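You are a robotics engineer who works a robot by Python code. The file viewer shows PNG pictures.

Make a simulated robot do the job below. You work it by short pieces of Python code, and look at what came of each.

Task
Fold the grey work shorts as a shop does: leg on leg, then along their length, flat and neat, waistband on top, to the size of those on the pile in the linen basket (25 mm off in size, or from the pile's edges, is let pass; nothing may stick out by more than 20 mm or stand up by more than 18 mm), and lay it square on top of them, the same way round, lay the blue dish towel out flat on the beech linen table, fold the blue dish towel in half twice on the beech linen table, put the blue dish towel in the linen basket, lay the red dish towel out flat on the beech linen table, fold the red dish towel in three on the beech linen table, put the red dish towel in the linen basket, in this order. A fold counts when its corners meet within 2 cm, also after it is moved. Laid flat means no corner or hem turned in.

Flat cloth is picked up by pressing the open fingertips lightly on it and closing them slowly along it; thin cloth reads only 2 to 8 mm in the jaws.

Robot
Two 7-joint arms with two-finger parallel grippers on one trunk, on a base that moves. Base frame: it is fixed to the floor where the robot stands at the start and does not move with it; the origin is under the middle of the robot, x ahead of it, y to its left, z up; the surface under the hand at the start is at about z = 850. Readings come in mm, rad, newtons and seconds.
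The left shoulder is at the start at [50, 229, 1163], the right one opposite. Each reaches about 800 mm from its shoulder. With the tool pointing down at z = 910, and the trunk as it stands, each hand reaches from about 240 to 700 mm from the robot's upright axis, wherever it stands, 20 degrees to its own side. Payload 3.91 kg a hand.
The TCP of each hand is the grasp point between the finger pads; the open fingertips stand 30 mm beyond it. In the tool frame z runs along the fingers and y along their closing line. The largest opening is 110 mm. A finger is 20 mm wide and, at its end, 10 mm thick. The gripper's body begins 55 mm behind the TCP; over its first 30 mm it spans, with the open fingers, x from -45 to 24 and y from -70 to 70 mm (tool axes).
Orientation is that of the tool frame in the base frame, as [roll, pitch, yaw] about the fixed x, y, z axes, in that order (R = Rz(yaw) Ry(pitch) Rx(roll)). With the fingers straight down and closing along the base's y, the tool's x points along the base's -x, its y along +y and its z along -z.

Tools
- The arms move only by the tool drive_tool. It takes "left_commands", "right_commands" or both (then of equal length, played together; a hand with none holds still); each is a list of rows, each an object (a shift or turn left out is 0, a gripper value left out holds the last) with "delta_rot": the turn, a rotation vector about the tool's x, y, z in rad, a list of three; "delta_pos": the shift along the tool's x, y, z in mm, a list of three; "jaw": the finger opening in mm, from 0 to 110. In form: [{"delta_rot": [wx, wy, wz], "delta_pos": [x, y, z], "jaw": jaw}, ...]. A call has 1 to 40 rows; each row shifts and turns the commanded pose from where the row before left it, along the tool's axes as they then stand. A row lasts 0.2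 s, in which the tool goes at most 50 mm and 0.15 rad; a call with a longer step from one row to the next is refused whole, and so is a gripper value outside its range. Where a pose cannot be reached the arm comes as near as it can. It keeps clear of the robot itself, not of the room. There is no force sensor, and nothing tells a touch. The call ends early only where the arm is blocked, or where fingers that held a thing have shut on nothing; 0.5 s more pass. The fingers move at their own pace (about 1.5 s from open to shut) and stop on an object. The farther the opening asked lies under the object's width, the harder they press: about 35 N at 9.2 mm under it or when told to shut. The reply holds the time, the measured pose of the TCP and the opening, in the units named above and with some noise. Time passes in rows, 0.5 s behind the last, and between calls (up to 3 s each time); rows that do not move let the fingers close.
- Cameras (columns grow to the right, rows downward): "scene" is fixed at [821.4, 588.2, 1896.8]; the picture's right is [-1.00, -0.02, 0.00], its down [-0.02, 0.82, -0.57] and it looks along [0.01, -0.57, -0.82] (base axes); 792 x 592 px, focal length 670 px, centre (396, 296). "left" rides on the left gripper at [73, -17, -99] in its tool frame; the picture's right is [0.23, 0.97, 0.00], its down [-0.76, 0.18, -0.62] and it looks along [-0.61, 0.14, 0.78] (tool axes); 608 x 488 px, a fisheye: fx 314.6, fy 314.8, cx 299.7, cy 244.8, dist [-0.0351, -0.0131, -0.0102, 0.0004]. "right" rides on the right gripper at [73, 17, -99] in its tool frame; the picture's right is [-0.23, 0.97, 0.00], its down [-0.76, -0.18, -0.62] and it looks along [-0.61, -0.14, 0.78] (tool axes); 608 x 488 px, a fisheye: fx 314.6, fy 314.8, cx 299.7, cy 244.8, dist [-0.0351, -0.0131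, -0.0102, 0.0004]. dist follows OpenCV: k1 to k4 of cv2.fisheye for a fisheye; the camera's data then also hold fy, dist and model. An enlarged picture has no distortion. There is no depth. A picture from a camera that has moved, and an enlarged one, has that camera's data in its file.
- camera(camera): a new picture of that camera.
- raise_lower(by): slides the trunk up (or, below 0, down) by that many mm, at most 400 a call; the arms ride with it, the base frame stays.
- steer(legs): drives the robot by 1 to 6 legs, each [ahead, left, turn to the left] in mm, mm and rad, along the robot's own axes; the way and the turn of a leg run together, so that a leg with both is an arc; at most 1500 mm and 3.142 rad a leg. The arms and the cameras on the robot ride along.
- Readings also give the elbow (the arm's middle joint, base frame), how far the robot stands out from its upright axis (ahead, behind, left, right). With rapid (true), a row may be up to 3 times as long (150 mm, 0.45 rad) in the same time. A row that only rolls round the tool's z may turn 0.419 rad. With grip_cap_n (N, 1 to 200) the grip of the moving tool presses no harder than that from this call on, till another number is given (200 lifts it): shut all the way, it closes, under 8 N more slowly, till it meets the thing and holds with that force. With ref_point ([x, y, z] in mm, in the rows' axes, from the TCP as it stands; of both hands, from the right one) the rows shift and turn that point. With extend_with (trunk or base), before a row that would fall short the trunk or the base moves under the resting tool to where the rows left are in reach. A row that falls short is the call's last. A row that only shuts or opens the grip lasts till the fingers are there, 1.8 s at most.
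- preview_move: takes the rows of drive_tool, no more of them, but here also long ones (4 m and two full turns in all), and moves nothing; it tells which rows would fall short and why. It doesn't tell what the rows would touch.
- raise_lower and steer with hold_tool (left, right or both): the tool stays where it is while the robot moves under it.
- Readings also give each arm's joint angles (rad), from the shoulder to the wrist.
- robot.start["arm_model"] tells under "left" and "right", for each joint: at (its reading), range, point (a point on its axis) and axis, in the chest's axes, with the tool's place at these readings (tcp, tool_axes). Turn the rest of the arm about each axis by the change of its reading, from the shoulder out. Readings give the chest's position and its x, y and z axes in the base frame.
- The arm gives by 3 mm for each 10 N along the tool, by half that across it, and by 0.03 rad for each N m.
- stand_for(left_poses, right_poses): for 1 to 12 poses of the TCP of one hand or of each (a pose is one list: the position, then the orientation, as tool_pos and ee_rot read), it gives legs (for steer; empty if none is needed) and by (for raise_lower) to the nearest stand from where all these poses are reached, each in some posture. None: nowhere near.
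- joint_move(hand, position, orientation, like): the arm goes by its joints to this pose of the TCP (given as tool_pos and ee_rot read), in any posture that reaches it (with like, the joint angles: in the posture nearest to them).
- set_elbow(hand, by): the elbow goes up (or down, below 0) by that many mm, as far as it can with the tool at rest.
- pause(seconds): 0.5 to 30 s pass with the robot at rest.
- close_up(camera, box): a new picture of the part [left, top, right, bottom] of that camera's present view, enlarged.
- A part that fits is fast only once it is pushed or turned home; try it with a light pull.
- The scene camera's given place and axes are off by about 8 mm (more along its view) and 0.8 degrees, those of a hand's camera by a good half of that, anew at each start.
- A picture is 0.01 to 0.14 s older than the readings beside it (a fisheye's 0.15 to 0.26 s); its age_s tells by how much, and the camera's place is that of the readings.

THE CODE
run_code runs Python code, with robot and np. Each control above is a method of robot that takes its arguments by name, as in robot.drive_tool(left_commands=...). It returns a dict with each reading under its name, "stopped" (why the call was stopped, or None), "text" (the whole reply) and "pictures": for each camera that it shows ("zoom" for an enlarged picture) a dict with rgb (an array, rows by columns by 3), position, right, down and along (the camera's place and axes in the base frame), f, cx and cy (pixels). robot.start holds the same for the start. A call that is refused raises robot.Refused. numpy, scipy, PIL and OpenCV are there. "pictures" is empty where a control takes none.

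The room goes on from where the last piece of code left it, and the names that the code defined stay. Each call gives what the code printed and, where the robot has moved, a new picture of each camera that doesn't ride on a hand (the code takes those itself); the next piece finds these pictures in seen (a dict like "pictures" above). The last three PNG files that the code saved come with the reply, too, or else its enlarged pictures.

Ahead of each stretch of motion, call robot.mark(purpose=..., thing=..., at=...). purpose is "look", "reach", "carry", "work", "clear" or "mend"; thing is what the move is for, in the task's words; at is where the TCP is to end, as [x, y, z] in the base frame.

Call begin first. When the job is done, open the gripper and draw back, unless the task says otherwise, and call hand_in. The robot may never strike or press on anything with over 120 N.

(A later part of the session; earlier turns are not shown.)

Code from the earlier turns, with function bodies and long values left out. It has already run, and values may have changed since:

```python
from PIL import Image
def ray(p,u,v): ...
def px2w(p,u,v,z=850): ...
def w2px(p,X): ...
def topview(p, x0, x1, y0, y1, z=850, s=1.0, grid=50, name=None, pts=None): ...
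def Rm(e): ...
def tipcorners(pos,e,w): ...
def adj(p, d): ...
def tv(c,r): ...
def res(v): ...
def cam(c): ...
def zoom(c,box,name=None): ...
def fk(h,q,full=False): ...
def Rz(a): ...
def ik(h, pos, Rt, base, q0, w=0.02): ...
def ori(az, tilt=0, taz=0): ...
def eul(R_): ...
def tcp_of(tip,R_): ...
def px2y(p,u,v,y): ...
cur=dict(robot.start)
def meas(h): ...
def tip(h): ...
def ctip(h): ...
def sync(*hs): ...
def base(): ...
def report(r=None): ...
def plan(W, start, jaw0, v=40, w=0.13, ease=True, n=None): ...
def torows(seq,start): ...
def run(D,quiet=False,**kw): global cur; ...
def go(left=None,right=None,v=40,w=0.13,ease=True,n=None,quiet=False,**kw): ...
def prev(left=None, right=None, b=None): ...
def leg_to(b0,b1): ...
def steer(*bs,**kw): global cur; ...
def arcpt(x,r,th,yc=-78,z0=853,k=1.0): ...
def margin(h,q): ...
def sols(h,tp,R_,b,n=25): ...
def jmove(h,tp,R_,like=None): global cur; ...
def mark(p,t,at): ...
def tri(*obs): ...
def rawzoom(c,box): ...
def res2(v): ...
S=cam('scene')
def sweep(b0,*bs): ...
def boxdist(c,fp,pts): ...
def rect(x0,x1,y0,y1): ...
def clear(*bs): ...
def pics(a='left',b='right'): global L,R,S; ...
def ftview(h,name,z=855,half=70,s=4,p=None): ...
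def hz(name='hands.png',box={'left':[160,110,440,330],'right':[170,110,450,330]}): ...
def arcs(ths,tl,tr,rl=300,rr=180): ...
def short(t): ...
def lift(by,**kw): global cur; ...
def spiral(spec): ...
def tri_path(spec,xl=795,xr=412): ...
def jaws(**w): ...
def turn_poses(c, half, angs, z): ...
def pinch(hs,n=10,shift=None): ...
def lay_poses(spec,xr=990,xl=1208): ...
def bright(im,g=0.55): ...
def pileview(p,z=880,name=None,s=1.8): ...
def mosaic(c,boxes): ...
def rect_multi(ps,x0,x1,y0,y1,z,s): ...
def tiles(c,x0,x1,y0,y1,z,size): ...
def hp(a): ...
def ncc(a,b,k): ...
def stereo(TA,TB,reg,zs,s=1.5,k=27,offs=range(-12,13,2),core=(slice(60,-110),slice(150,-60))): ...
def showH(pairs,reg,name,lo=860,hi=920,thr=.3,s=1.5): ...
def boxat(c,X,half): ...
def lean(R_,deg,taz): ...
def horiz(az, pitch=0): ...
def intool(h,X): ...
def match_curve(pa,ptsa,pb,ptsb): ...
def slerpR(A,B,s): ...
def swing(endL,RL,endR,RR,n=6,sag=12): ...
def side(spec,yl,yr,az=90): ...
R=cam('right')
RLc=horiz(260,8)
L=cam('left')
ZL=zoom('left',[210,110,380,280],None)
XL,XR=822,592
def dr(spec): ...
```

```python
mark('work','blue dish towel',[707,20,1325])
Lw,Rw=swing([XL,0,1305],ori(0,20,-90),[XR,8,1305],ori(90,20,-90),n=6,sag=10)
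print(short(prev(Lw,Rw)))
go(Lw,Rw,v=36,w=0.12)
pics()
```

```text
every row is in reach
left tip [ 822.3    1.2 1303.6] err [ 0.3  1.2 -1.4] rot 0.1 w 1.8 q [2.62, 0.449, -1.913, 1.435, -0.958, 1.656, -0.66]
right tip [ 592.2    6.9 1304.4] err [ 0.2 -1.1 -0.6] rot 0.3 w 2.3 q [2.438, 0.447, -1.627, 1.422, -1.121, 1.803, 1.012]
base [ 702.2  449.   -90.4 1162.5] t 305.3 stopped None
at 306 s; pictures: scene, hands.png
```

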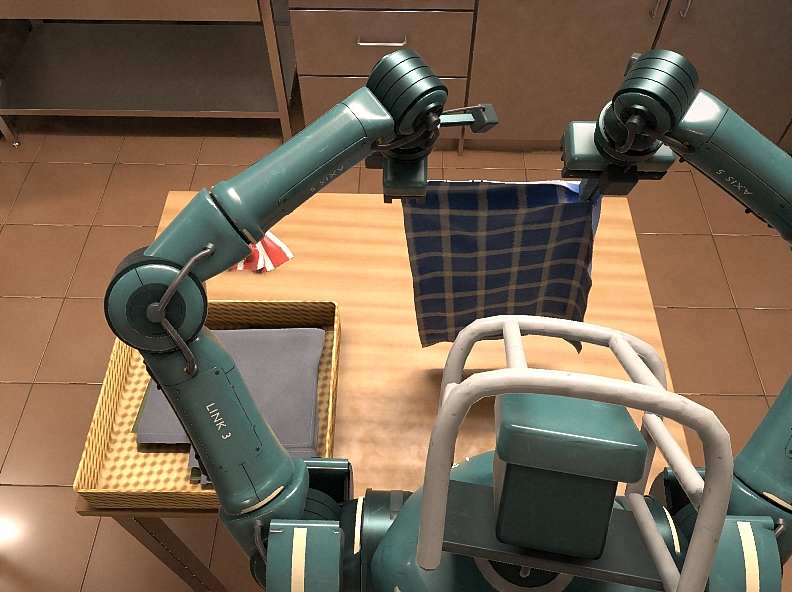

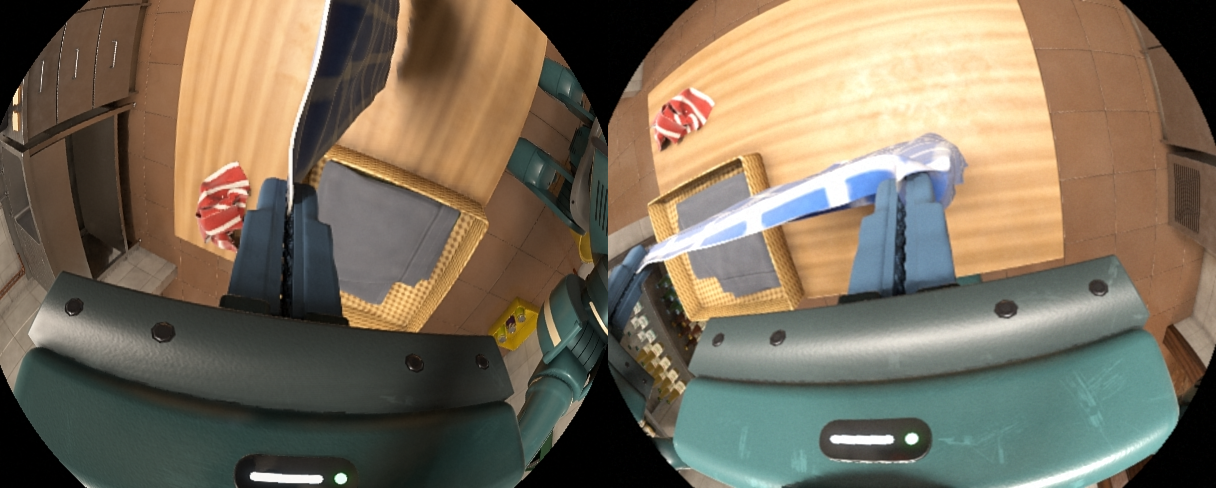

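```python
ZS=zoom('scene',[390,160,640,370],None); Image.fromarray(bright(ZS['rgb'],0.7)).save('zs.png'); ZR=zoom('right',[250,100,390,240],'b.png')
```

```text
at 309 s; pictures: zs.png, b.png
```

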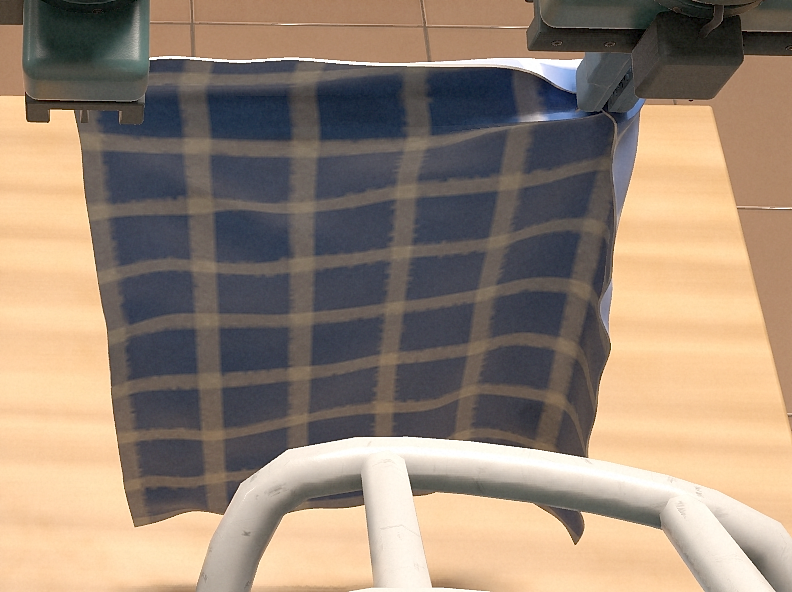

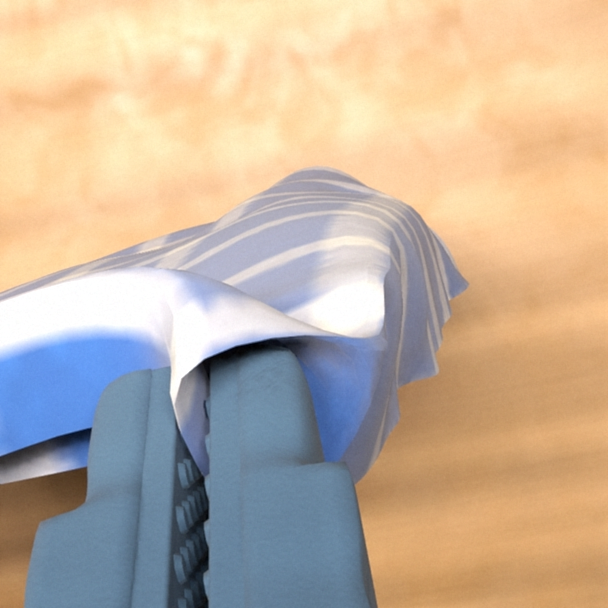

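```python
def dr(spec):
    return [([XL,y,z],ori(0,tl_,-90)) for y,z,tl_,tr_,a in spec],[([XR,y+8,z-4],ori(a,tr_,-90)) for y,z,tl_,tr_,a in spec]
Lw,Rw=dr([(100,1298,15,10,110),(168,1272,12,5,122),(162,1240,10,0,125),(97,1180,8,0,125),(5,1110,5,0,120),(-75,1055,5,0,112),(-110,1030,5,0,105)])
print(short(prev(Lw,Rw)))
```

```text
every row is in reach
at 309 s; pictures: scene
```

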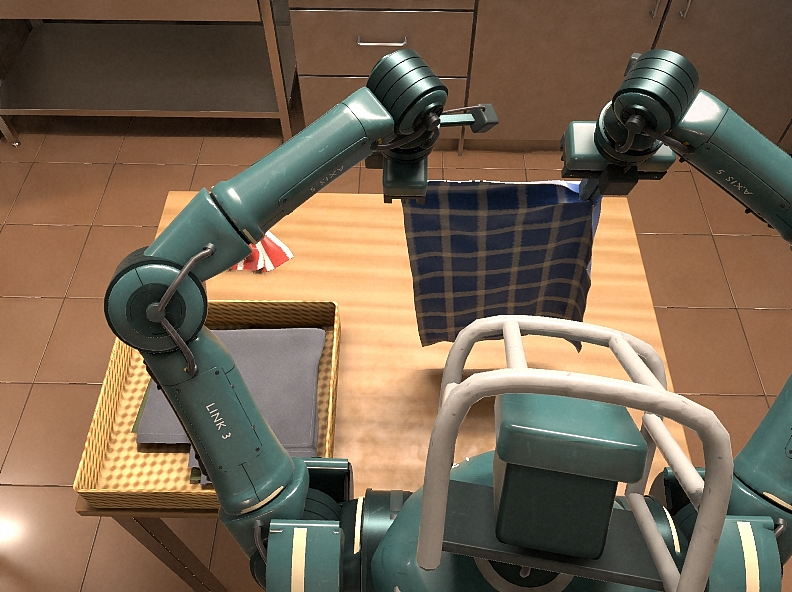

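```python
mark('work','blue dish towel',[707,-106,1060])
go(Lw,Rw,v=28,w=0.11)
pics()
ZS=zoom('scene',[370,240,610,460],None); Image.fromarray(bright(ZS['rgb'],0.8)).save('zs.png')
```

```text
left tip [ 823.  -108.4 1028. ] err [ 1.   1.6 -2. ] rot 0.3 w 1.8 q [2.004, 0.387, -2.002, 1.326, -1.189, 1.377, -0.728]
right tip [ 592.8 -101.6 1024.9] err [ 0.8  0.4 -1.1] rot 0.4 w 2.3 q [1.89, 0.344, -1.847, 1.222, -1.229, 1.522, 0.564]
base [ 702.1  449.1  -90.4 1163.4] t 314.1 stopped None
at 314 s; pictures: scene, hands.png, zs.png
```

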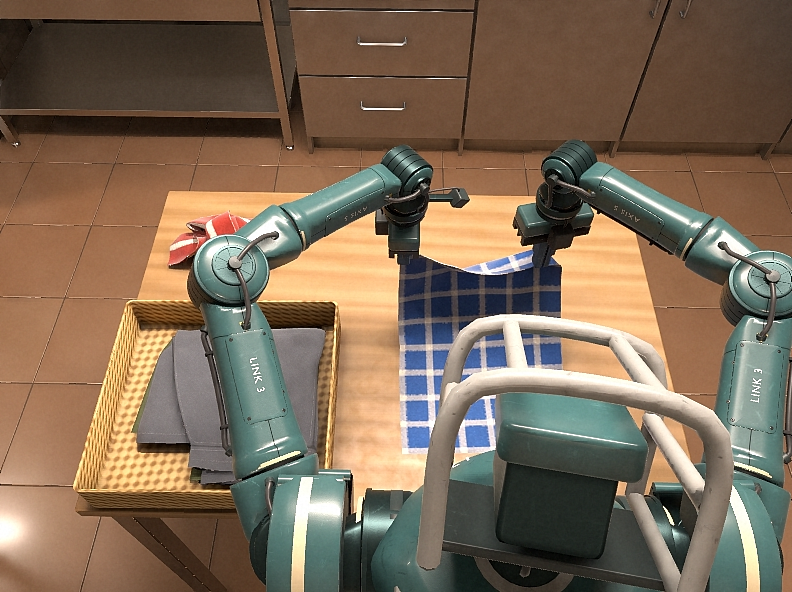

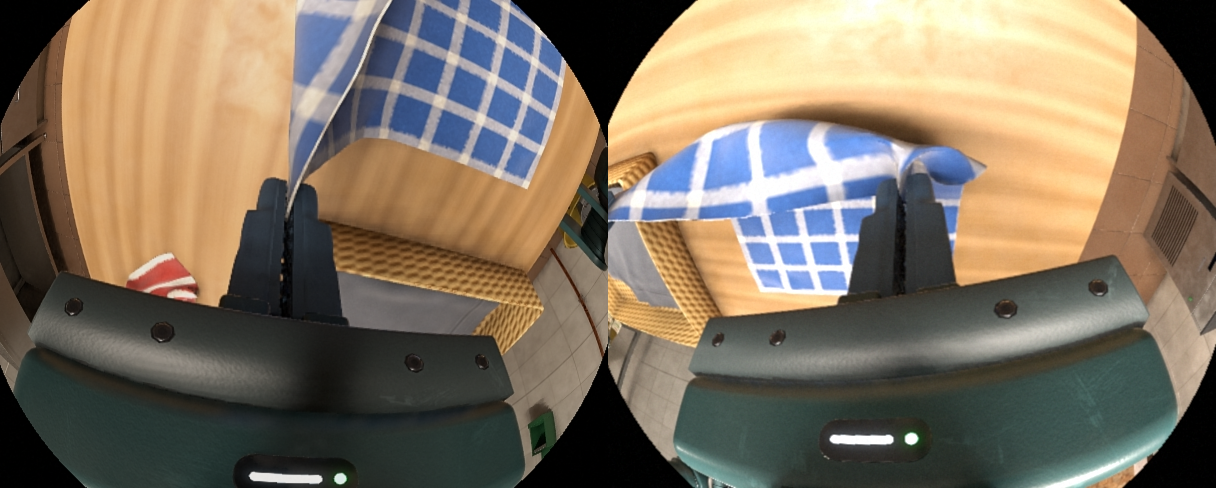

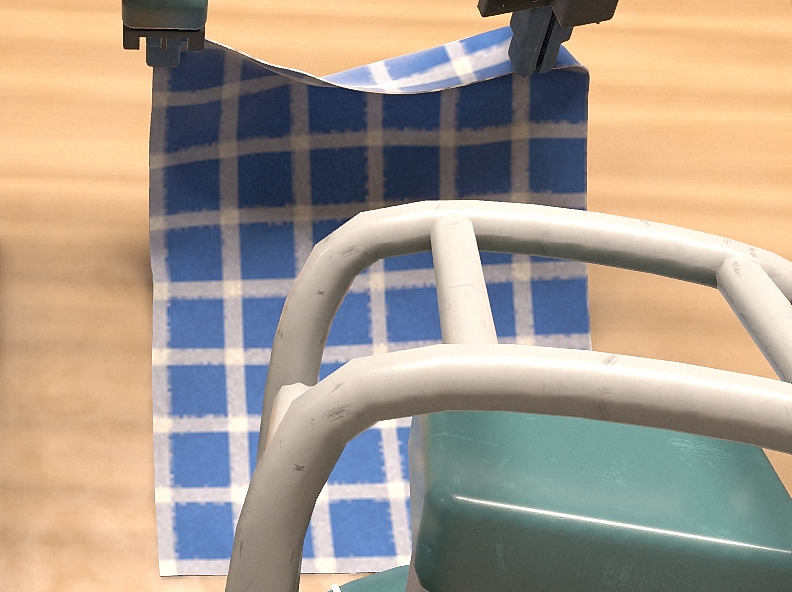

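```python
a=topview(L,500,880,-130,220,z=851.5,s=1.3,grid=20); b=topview(R,500,880,-130,220,z=851.5,s=1.3,grid=20); c=topview(S,500,880,-130,220,z=851.5,s=1.3,grid=20)
Image.fromarray(np.hstack([a,b,c])).save('tt.png')
ZR=zoom('right',[260,110,400,250],'b.png')
```

```text
at 314 s; pictures: tt.png, b.png
```

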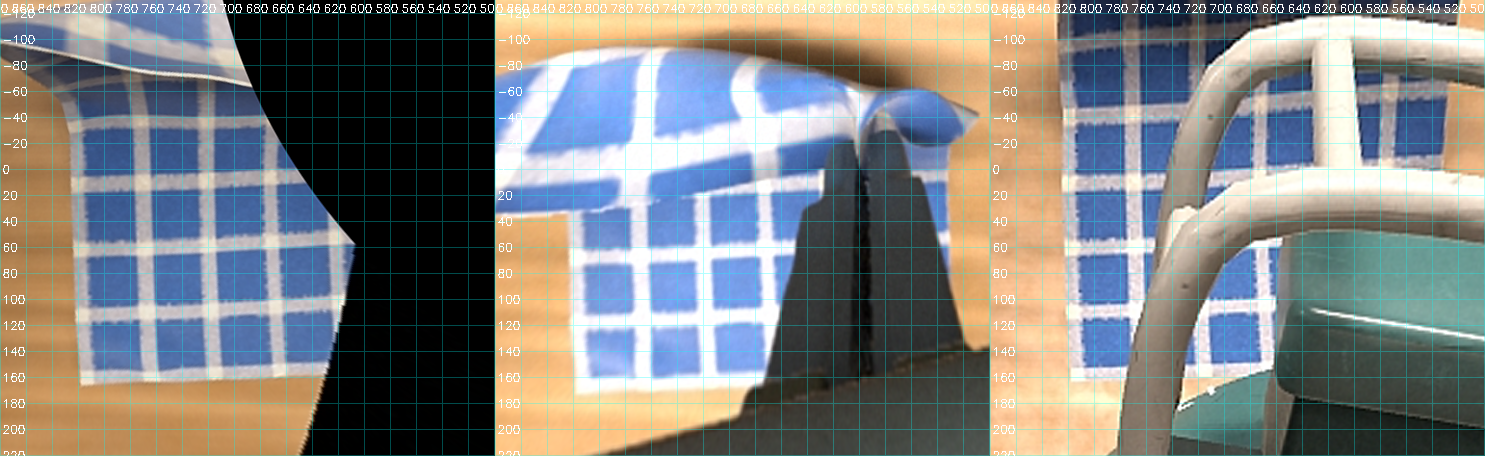

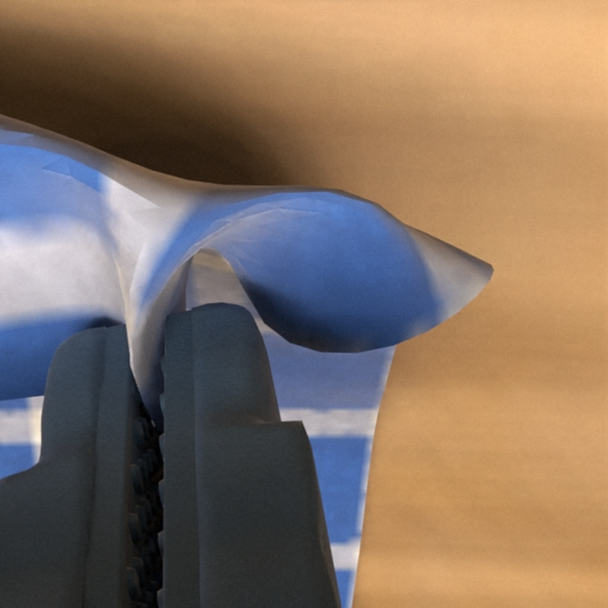

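```python
Lw=[([820,-40,1022],ori(1,12,-90)),([817,22,1002],ori(2,20,-90)),([814,82,960],ori(2,30,-90)),([812,122,908],ori(2,36,-90))]
Rw=[([587,-42,1034],ori(102)),([583,24,1014],ori(100)),([580,88,968],ori(98)),([578,131,910],ori(96))]
print(short(prev(Lw,Rw)))
mark('work','blue dish towel',[695,150,890])
go(Lw,Rw,v=24,w=0.11)
pics()
a=topview(L,660,900,-100,220,z=852,s=2,grid=20); b=topview(R,480,720,-100,220,z=852,s=2,grid=20); c=topview(S,660,900,-100,220,z=852,s=2,grid=20)
Image.fromarray(np.hstack([a,b,c])).save('tt.png')
```

```text
left hand would fall short: row 4 (row 4: joint 4 at its end (1 is at the shoulder); short by 55.0 mm and 0.087 rad
left tip [813.9  91.6 949.3] err [  1.9 -30.4  41.3] rot 5.4 w 1.8 q [2.152, 0.469, -2.211, 2.508, -2.066, 1.189, 0.588]
right tip [581.9 104.6 951.1] err [  3.9 -26.4  41.1] rot 1.1 w 2.3 q [1.939, 0.66, -1.941, 2.187, -1.403, 1.292, 1.319]
base [ 702.   449.1  -90.4 1164. ] t 316.9 stopped None
at 317 s; pictures: scene, hands.png, tt.png
```

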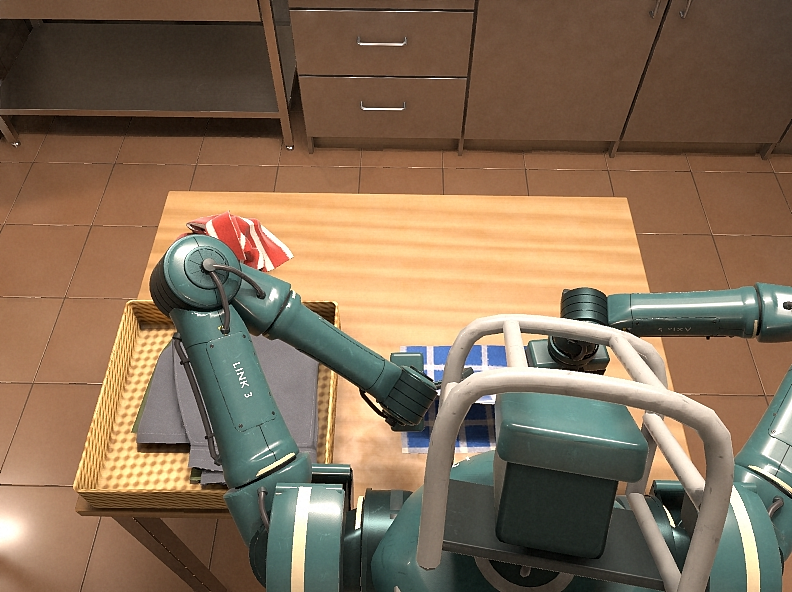

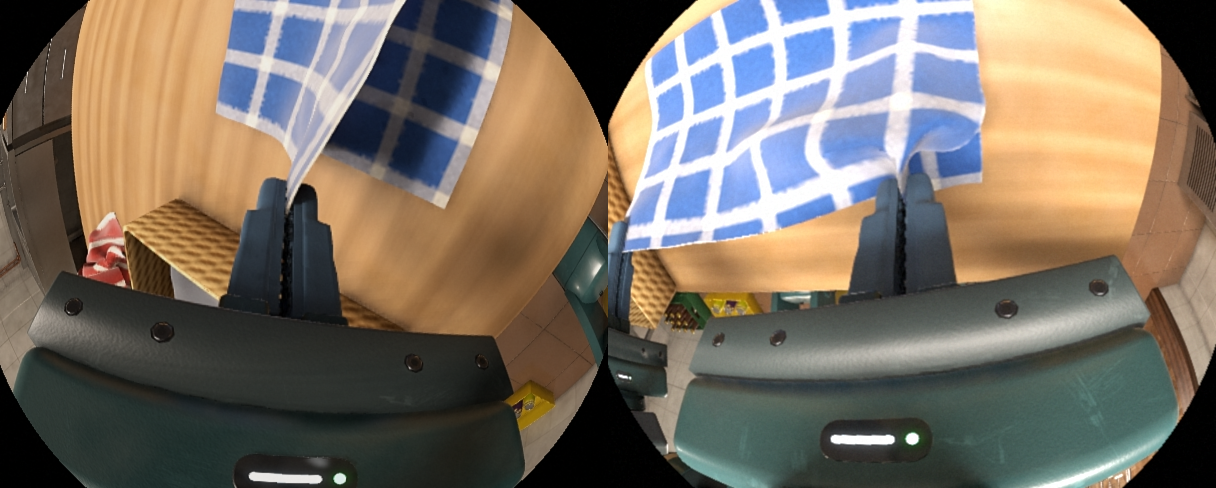

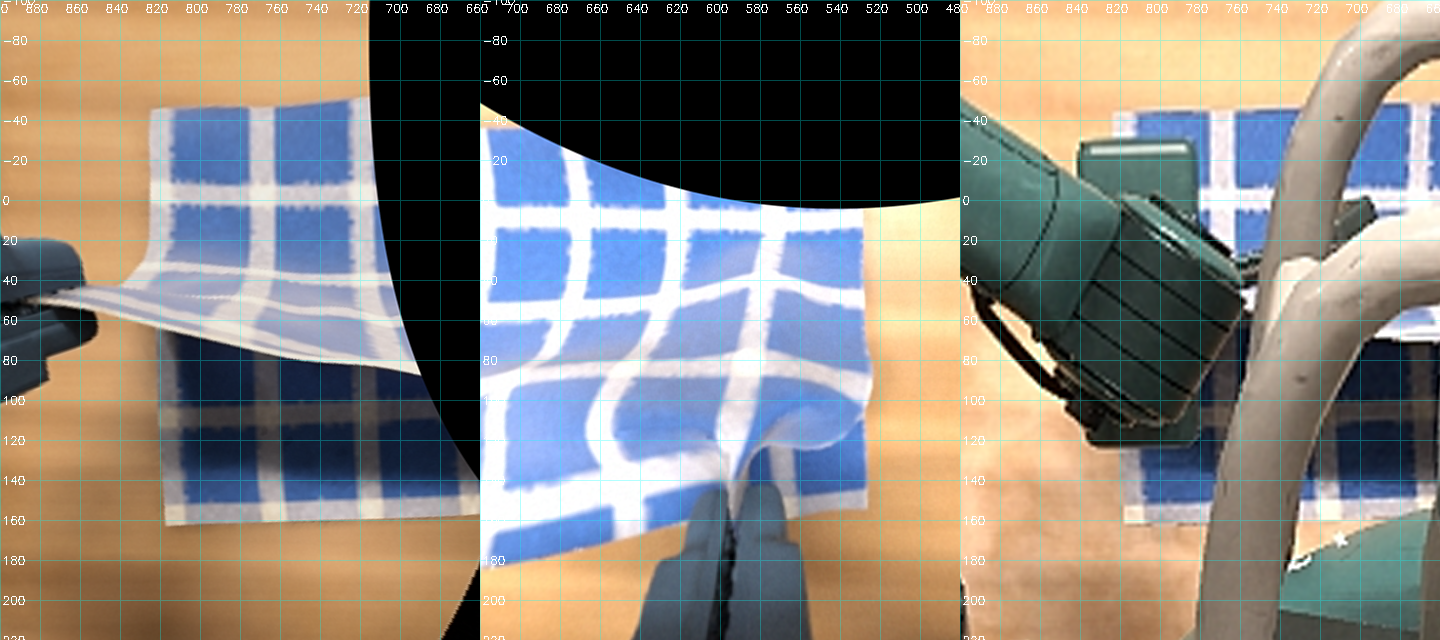

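```python
print(cur['text'][:600]); sync()
def gop(Lw=None,Rw=None,**kw):
    t=prev(Lw,Rw)
    if 'every row' not in t: print('NOT RUN',short(t)); return False
    return go(Lw,Rw,**kw)
b=base()
Lw=[([812,122,908],ori(2,34,-90)),([811,140,874],ori(2,36,-90))]
Rw=[([579,131,912],ori(96)),([579,150,874],ori(94))]
for dz in(0,60,100,140):
    print(dz,short(prev(Lw,Rw,b=[b[0],b[1],b[2],b[3]+dz])))
for dy in(60,100):
    print(dy,short(prev(Lw,Rw,b=[b[0],b[1]+dy,b[2],b[3]])))
```

```text
time_s: 316.9
left_tool_pos: [813.8, 106.9, 975.1]
left_ee_rot: [-2.607, -0.014, -3.113]
left_gripper_width: 1.8
left_joint angles: [2.152, 0.469, -2.211, 2.508, -2.066, 1.189, 0.588]
left_elbow: [1055.0, 152.9, 1309.1]
left hand out of reach, approached as far as the arm can: row 11 (row 11: joint 4 at its end (1 is at the shoulder); short by 10.0 mm and 0.017 rad)
right_tool_pos: [581.8, 104.5, 981.1]
right_ee_rot: [-3.137, 0.003, -1.447]
right_gripper_width: 2.3
right_joint angles: [1.939, 0.66, -1.941, 2.187, -1.403, 1.292, 1.319]
right_elbow: [296.0, 160.0, 1248.9]
left joints allow a tur
0 left hand would fall short: row 1, 2 (row 1: joint 4 at its end (1 is at the shoulder); short by 50.0 mm and 0.07 rad
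60 left hand would fall short: row 1 (row 1: joint 4 at its end (1 is at the shoulder); short by 95.0 mm and 0.052 rad
100 every row is in reach
140 every row is in reach
60 every row is in reach
100 every row is in reach
at 317 s; pictures: scene
```

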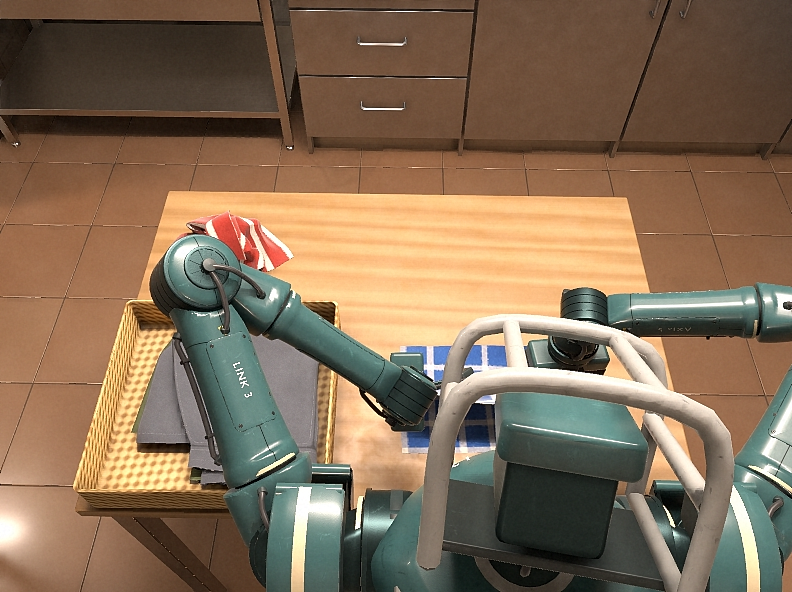

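```python
steer((702,519,-90.4),hold_tool='both')
Lw=[([812,122,908],ori(2,34,-90)),([811,139,876],ori(2,36,-90))]
Rw=[([580,131,914],ori(96)),([580,149,882],ori(94))]
gop(Lw,Rw,v=18)
pics()
a=topview(L,700,900,20,220,z=853,s=2.5,grid=20); b=topview(R,480,680,20,220,z=853,s=2.5,grid=20); c=topview(S,700,900,20,220,z=853,s=2.5,grid=20)
Image.fromarray(np.hstack([a,b,c])).save('tt.png')
```

```text
left tip [813.7  91.6 949.4] err [0. 0. 0.] rot 0.0 w 1.8 q [2.142, 0.499, -2.251, 2.288, -2.025, 1.072, 0.363]
right tip [581.1 104.8 951.2] err [0. 0. 0.] rot 0.0 w 2.3 q [1.89, 0.604, -1.923, 1.92, -1.372, 1.326, 1.115]
base [ 701.5  519.7  -90.4 1162.5] t 319.4 stopped None
[520.0, 300.0, 430.0, 460.0]
left tip [810.9 139.5 875.8] err [-0.1  0.5 -0.2] rot 0.3 w 1.8 q [1.843, 0.428, -2.304, 2.407, -2.466, 1.311, 0.702]
right tip [580.5 149.4 882.2] err [0.5 0.4 0.2] rot 0.4 w 2.3 q [1.782, 0.618, -2.018, 2.075, -1.571, 1.203, 1.337]
base [ 701.5  519.8  -90.4 1162.5] t 321.3 stopped None
at 321 s; pictures: scene, hands.png, tt.png
```

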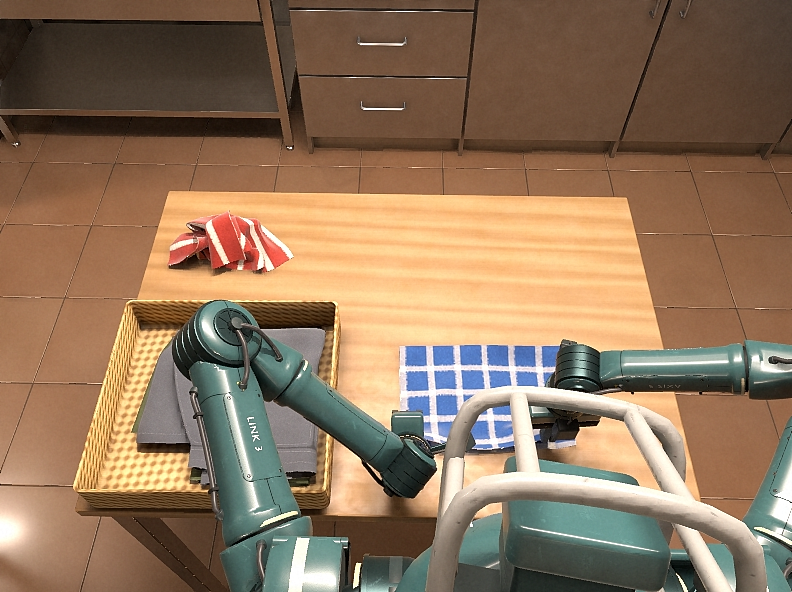

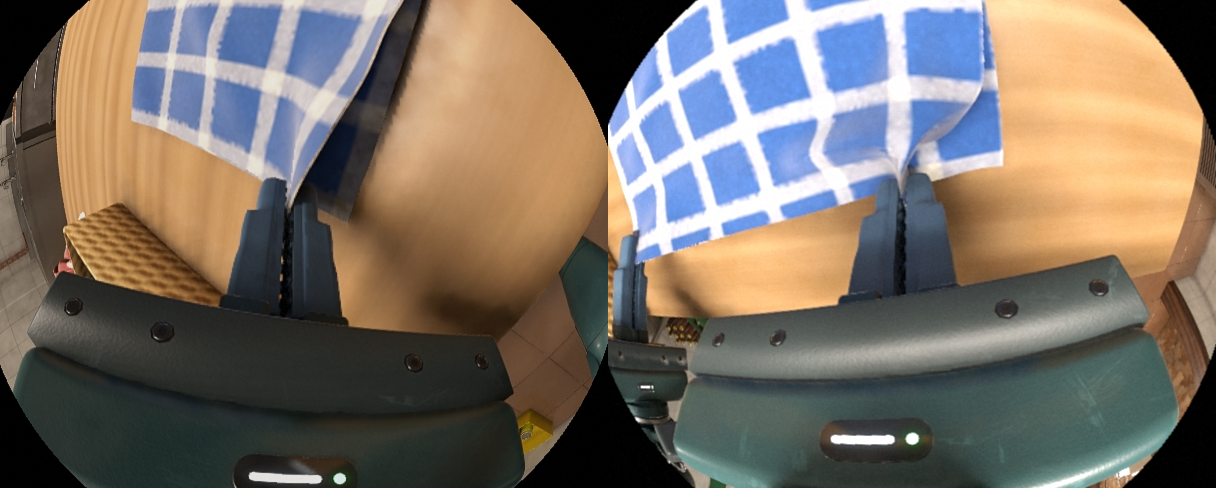

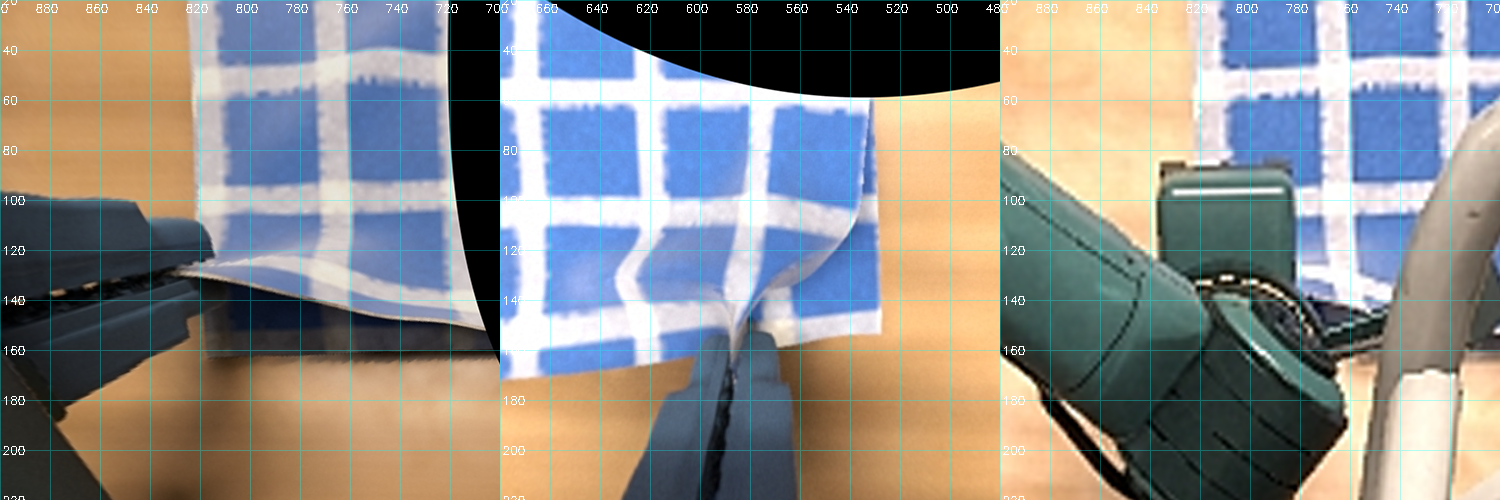

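```python
ZR=zoom('right',[260,70,410,220],'b.png'); ZS=zoom('scene',[500,380,610,460],'zs.png')
```

```text
at 321 s; pictures: b.png, zs.png
```

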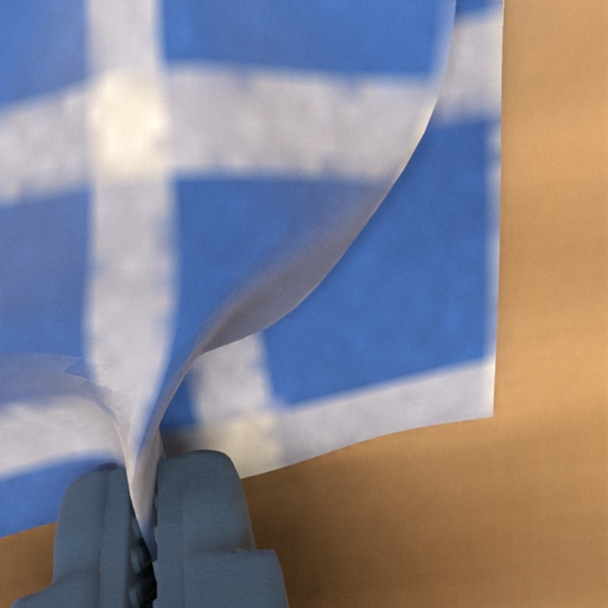

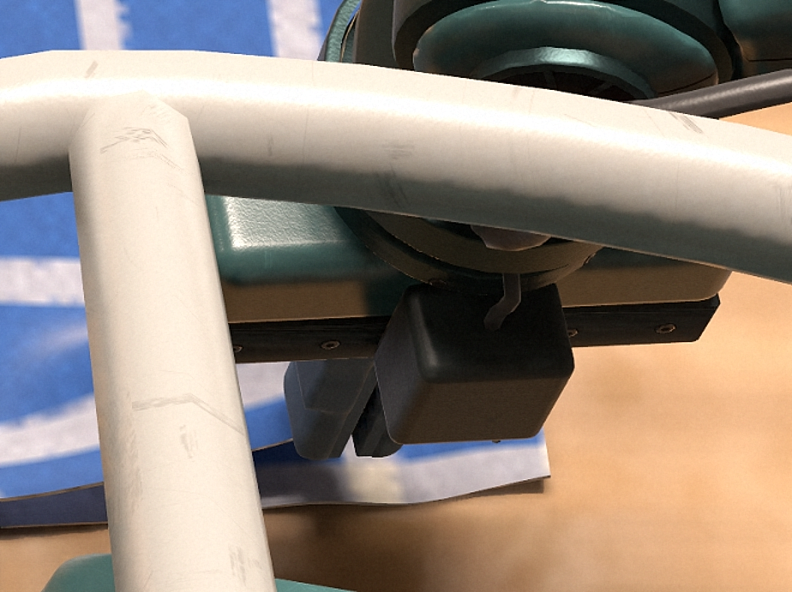

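```python
for t in(30,40,45):
    Lw=[([811,138.5,866],ori(2,38,-90))]; Rw=[([577,151,874],ori(94,t,184))]
    print(t,short(prev(Lw,Rw)))
print(short(prev(None,[([577,151,874],ori(94,45,184))])))
```

```text
30 every row is in reach
40 every row is in reach
45 every row is in reach
every row is in reach
at 321 s; pictures: scene
```

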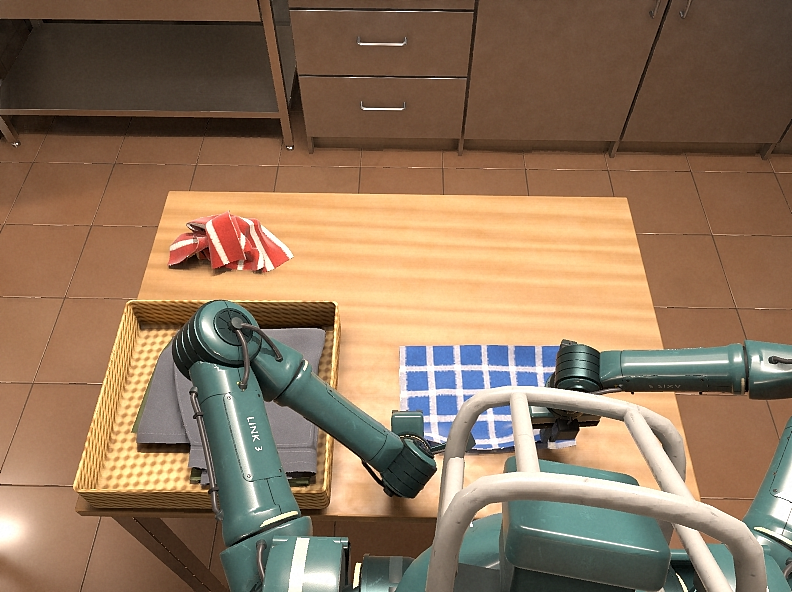

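```python
RLp=ori(2,38,-90); RRp=ori(94,40,184)
gop([([811,138.5,866],RLp)],[([584,151,876],RRp)],v=15,w=0.12)
jaws(left=12,right=34)
pics()
ZR=zoom('right',[240,70,420,250],'b.png'); ZS=zoom('scene',[500,380,610,460],'zs.png')
```

```text
left tip [810.9 139.2 866.4] err [-0.1  0.7  0.4] rot 0.3 w 1.8 q [1.806, 0.398, -2.335, 2.396, -2.538, 1.346, 0.752]
right tip [584.3 151.5 876. ] err [0.3 0.5 0. ] rot 0.4 w 2.3 q [1.772, 0.031, -2.162, 1.772, -1.466, 1.663, 1.564]
base [ 701.5  519.7  -90.4 1163. ] t 323.4 stopped None
at 324 s; pictures: scene, hands.png, b.png, zs.png
```

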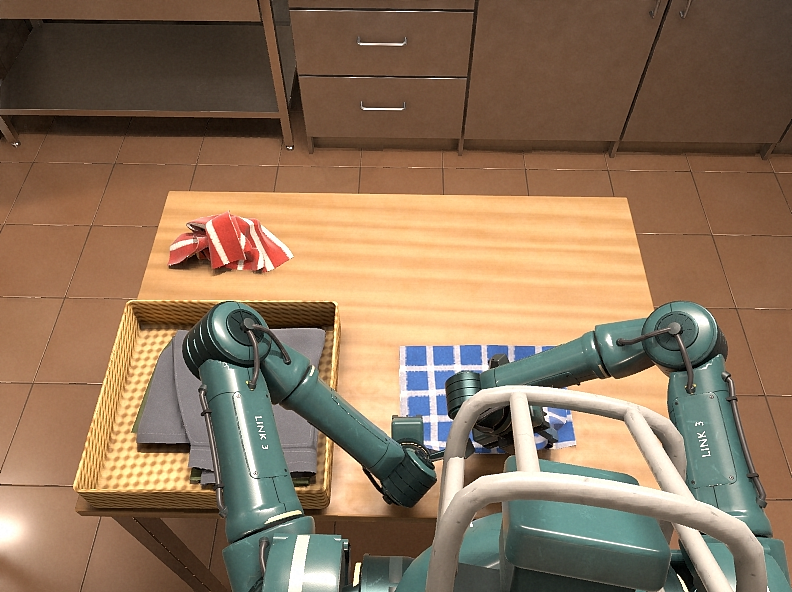

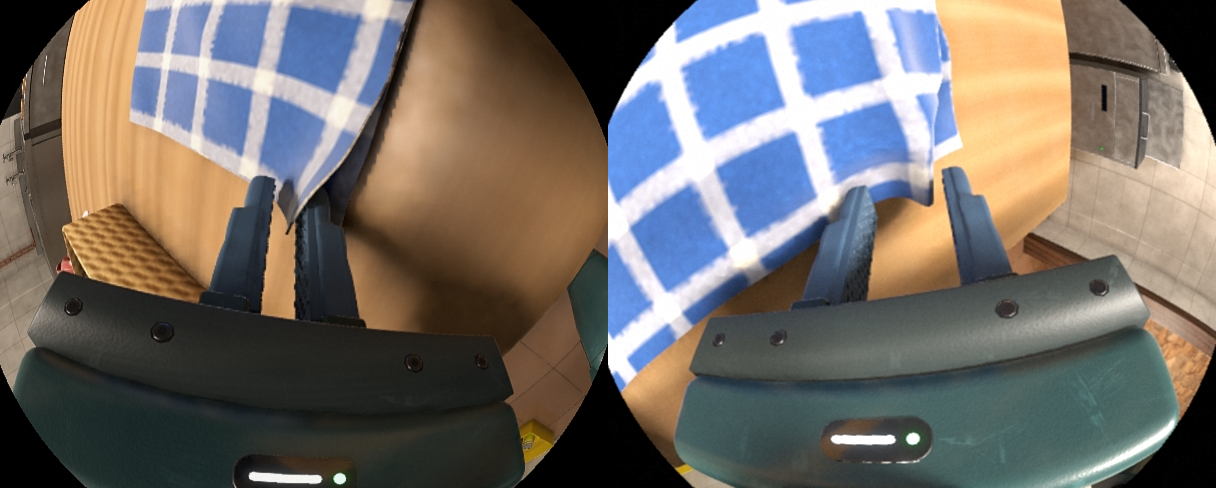

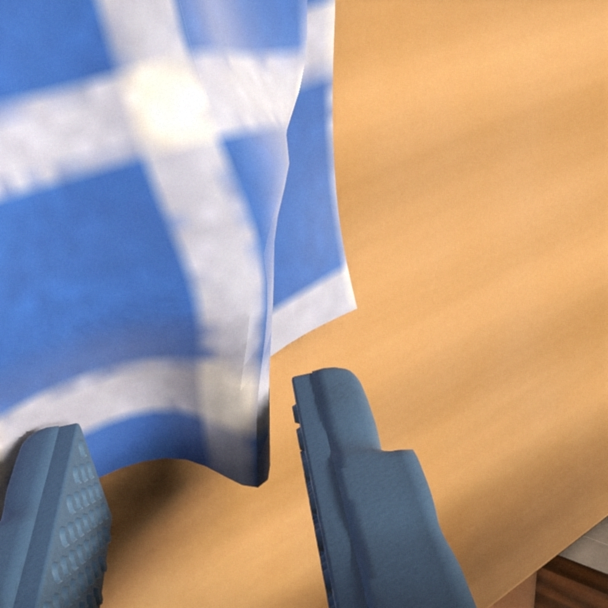

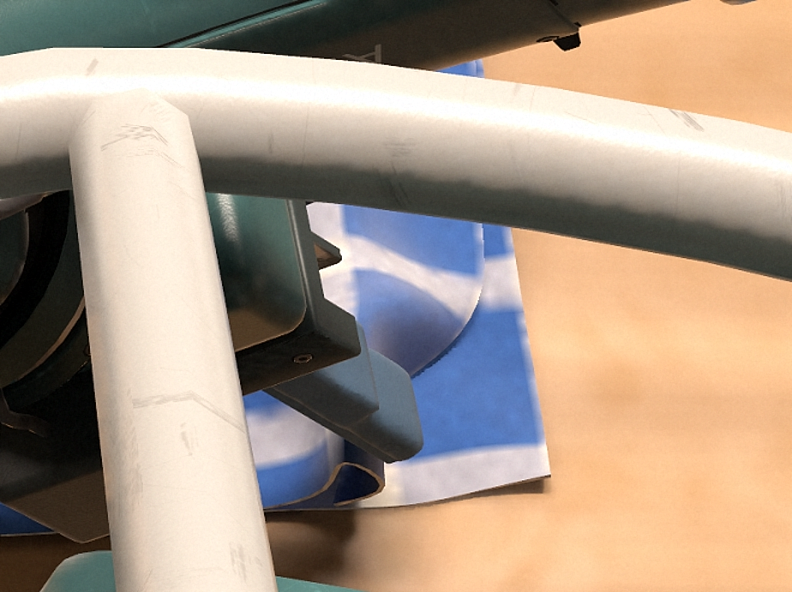

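```python
b=base()
for az in(0,180):
  for by,dz in((519,0),(600,0),(640,0),(519,130)):
    Rw=[([590,165,915],ori(94 -(45 if az==0 else -45),30,230)),([592,200,890],ori(az,45,-90)),([592,130,876],ori(az,45,-90)),([535,130,900],ori(az,45,-90))]
    Lw=[([811,130,900],RLp),([811,120,930],RLp),([811,120,930],RLp),([811,120,930],RLp)]
    print(az,by,dz,short(prev(Lw,Rw,b=[b[0],by,b[2],b[3]+dz])))
```

```text
0 519 0 right hand would fall short: row 2, 3, 4 (row 2: joint 4, 6, 7 at its end (1 is at the shoulder); short by 21.0 mm and 0.419 rad
0 600 0 right hand would fall short: row 2, 3 (row 2: joint 5, 7 at its end (1 is at the shoulder); short by 5.0 mm and 0.07 rad
0 640 0 every row is in reach
0 519 130 right hand would fall short: row 2, 3, 4 (row 2: joint 5, 7 at its end (1 is at the shoulder); short by 26.0 mm and 0.506 rad
180 519 0 right hand would fall short: row 2, 4 (row 2: joint 4 at its end (1 is at the shoulder); short by 18.0 mm and 0.244 rad
180 600 0 left hand would fall short: row 1 (row 1: the arm would meet the other arm; short by 73.0 mm and 0.0 rad
180 640 0 left hand would fall short: row 1 (row 1: the arm would meet the other arm; short by 103.0 mm and 0.0 rad
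180 519 130 right hand would fall short: row 1, 2, 3, 4 (row 1: the arm would meet the other arm; short by 71.0 mm and 0.628 rad
at 324 s; pictures: scene
```

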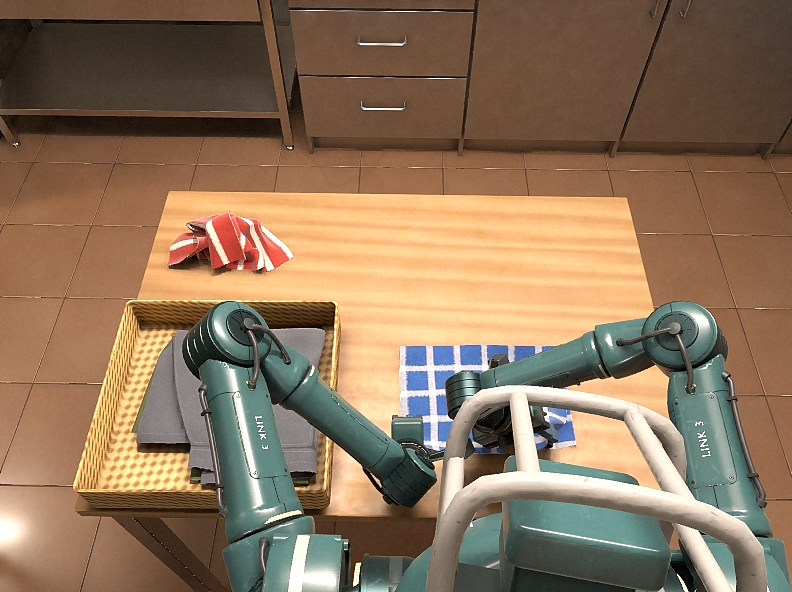

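```python
mark('mend','blue dish towel',[592,215,915])
gop([([811,138.5,866],RLp,4),([811,138.5,866],RLp,0)],[([596,153,895],ori(94,36,190),36),([596,165,925],ori(75,28,215),40)],v=20)
steer((702,650,-90.4),hold_tool='both')
RT=ori(2,45,-90)
gop([([811,134,890],RLp,0),([811,120,922],RLp,0)],[([594,185,925],ori(35,35,245),40),([594,205,900],RT,40)],v=25,w=0.13)
pics()
ZR=zoom('right',[160,60,380,240],'b.png'); ZS=zoom('scene',[480,380,610,470],'zs.png')
```

```text
left tip [811.2 139.2 866.3] err [0.2 0.7 0.3] rot 0.2 w 1.8 q [1.803, 0.394, -2.337, 2.4, -2.548, 1.356, 0.759]
right tip [596.1 165.5 924.7] err [ 0.1  0.5 -0.3] rot 0.4 w 40.2 q [1.939, 0.22, -2.047, 2.154, -1.635, 1.513, 2.121]
base [ 701.6  519.7  -90.4 1163. ] t 326.3 stopped None
left tip [811.9 135.2 866.1] err [0. 0. 0.] rot 0.0 w 1.8 q [1.843, 0.415, -2.327, 1.986, -2.4, 1.005, 0.443]
right tip [597.  161.1 925.5] err [0. 0. 0.] rot 0.0 w 40.2 q [1.885, 0.216, -2.087, 1.703, -1.658, 1.447, 1.7]
base [ 702.4  646.1  -90.4 1164.2] t 329.6 stopped None
[540.0, 300.0, 410.0, 340.0]
left tip [811.  120.8 922. ] err [-0.   0.8 -0. ] rot 0.2 w 1.8 q [1.878, 0.51, -2.161, 1.991, -2.244, 1.075, 0.227]
right tip [593.8 205.5 899.6] err [-0.2  0.5 -0.4] rot 0.3 w 40.2 q [1.002, 0.668, -1.431, 2.297, -2.836, 1.648, 3.009]
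base [ 702.5  646.1  -90.4 1163.7] t 332.9 stopped None
at 333 s; pictures: scene, hands.png, b.png, zs.png
```

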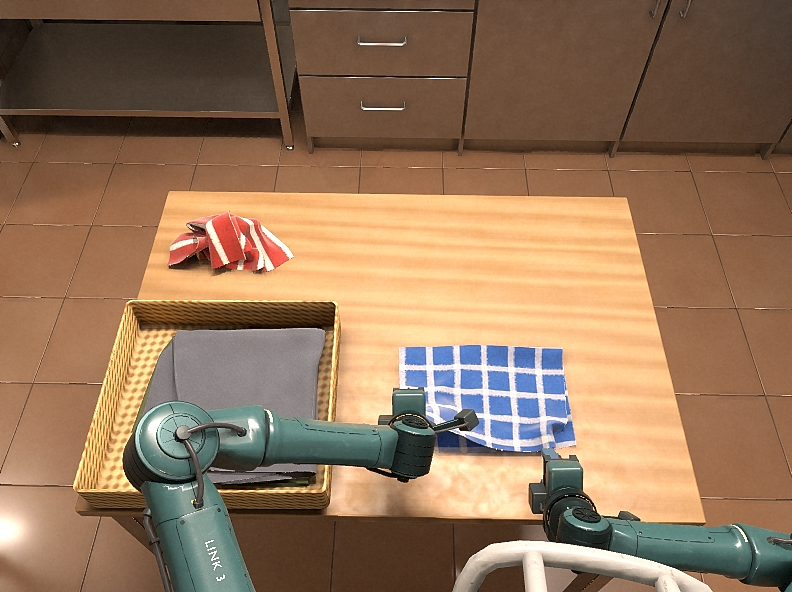

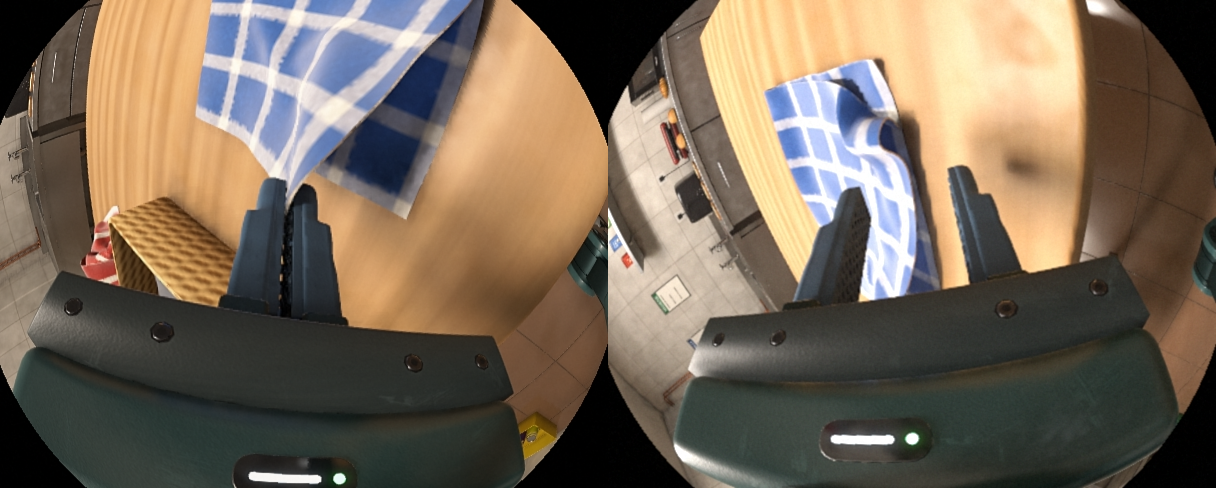

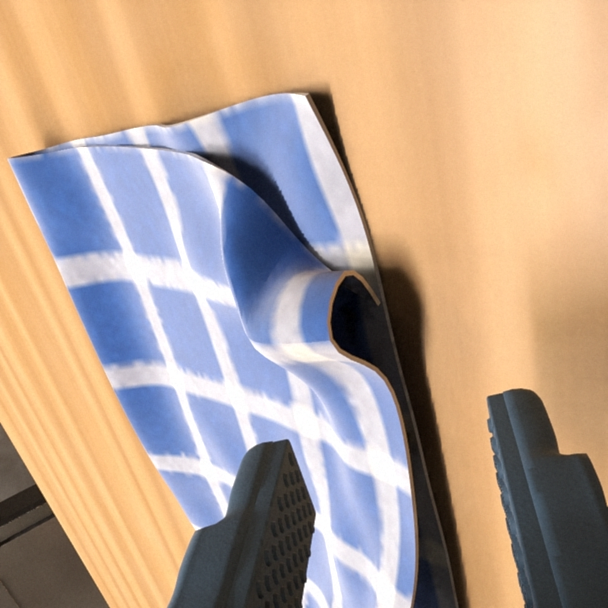

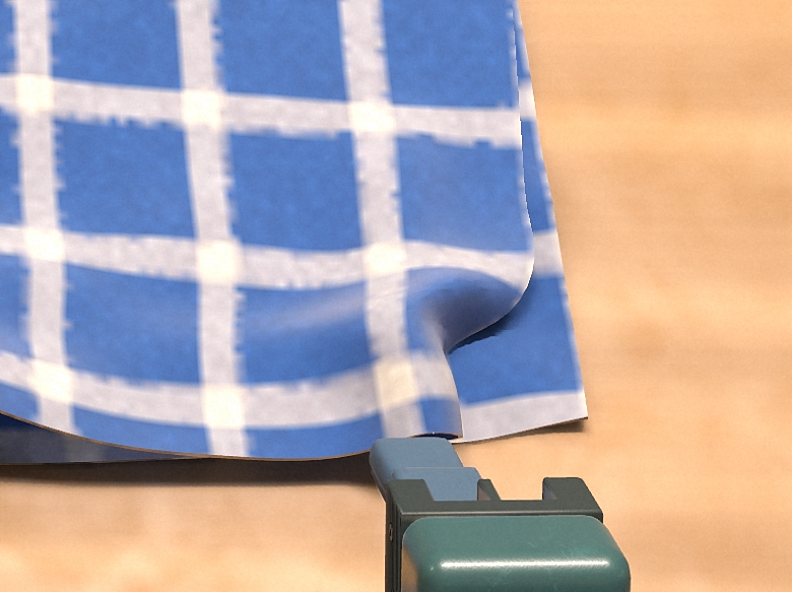

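```python
print(tri((ZR,350,271),(ZS,461,437)))
print('BR',tri((ZR,308,93),(ZS,587,417)))
def onplane(p,u,v,y):
    a=px2w(p,u,v,850.);b=px2w(p,u,v,900.); a=np.array(a);b=np.array(b)
    s=(y-a[1])/(b[1]-a[1]); return a+s*(b-a)
for y in(158,164):
  print(y)
  for q in((378,302),(365,280),(345,271),(332,295),(331,340),(355,360),(385,375),(402,415),(413,480),(415,560)):
    print(q,onplane(ZR,*q,y))
print([px2w(ZR,*q,852.) for q in((375,260),(392,340),(410,420),(435,520))])
```

```text
(array([568.2, 158.1, 866.5]), array([2.6, 2.6]))
BR (array([530.9, 147.4, 857.9]), array([1.9, 1.9]))
158
(378, 302) [581.16  158.    856.945]
(365, 280) [574.323 158.    859.854]
(345, 271) [570.06  158.    865.743]
(332, 295) [574.073 158.    871.564]
(331, 340) [584.429 158.    875.306]
(355, 360) [592.572 158.    869.085]
(385, 375) [601.054 158.    859.745]
(402, 415) [615.409 158.    856.4  ]
(413, 480) [638.189 158.    857.189]
(415, 560) [667.129 158.    863.369]
164
(378, 302) [578.739 164.    862.017]
(365, 280) [572.179 164.    864.808]
(345, 271) [568.089 164.    870.459]
(332, 295) [571.939 164.    876.044]
(331, 340) [581.875 164.    879.634]
(355, 360) [589.688 164.    873.666]
(385, 375) [597.826 164.    864.703]
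(402, 415) [611.599 164.    861.494]
(413, 480) [633.457 164.    862.251]
(415, 560) [661.224 164.    868.181]
[array([571.996, 154.363, 852.   ]), array([594.206, 154.961, 852.   ]), array([619.689, 156.115, 852.   ]), array([656.95, 159.09, 852.  ])]
at 333 s; pictures: none, as the robot has not moved
```

```python
RT=ori(4,45,-90)
def lowedge(p,w,R_=None):
    R_=RT if R_ is None else R_
    y=R_[:,1]*np.sign(R_[2,1]); return np.array(p,float)+y*w/2
gop(None,[(lowedge([584,190,872],34),RT,34),(lowedge([583,170,867.5],34),RT,34)],v=14)
ZR=zoom('right',[200,80,400,260],'b.png')
```

```text
left tip [811.2 120.1 921.8] err [ 0.2  0.1 -0.2] rot 0.2 w 1.8 q [1.878, 0.51, -2.161, 1.988, -2.244, 1.075, 0.225]
right tip [583.8 158.4 878.6] err [-0.3  0.4 -0.9] rot 0.2 w 35.0 q [1.005, 0.682, -1.419, 2.128, -2.824, 1.48, 2.918]
base [ 702.4  646.1  -90.4 1163.7] t 334.6 stopped None
at 335 s; pictures: scene, b.png
```

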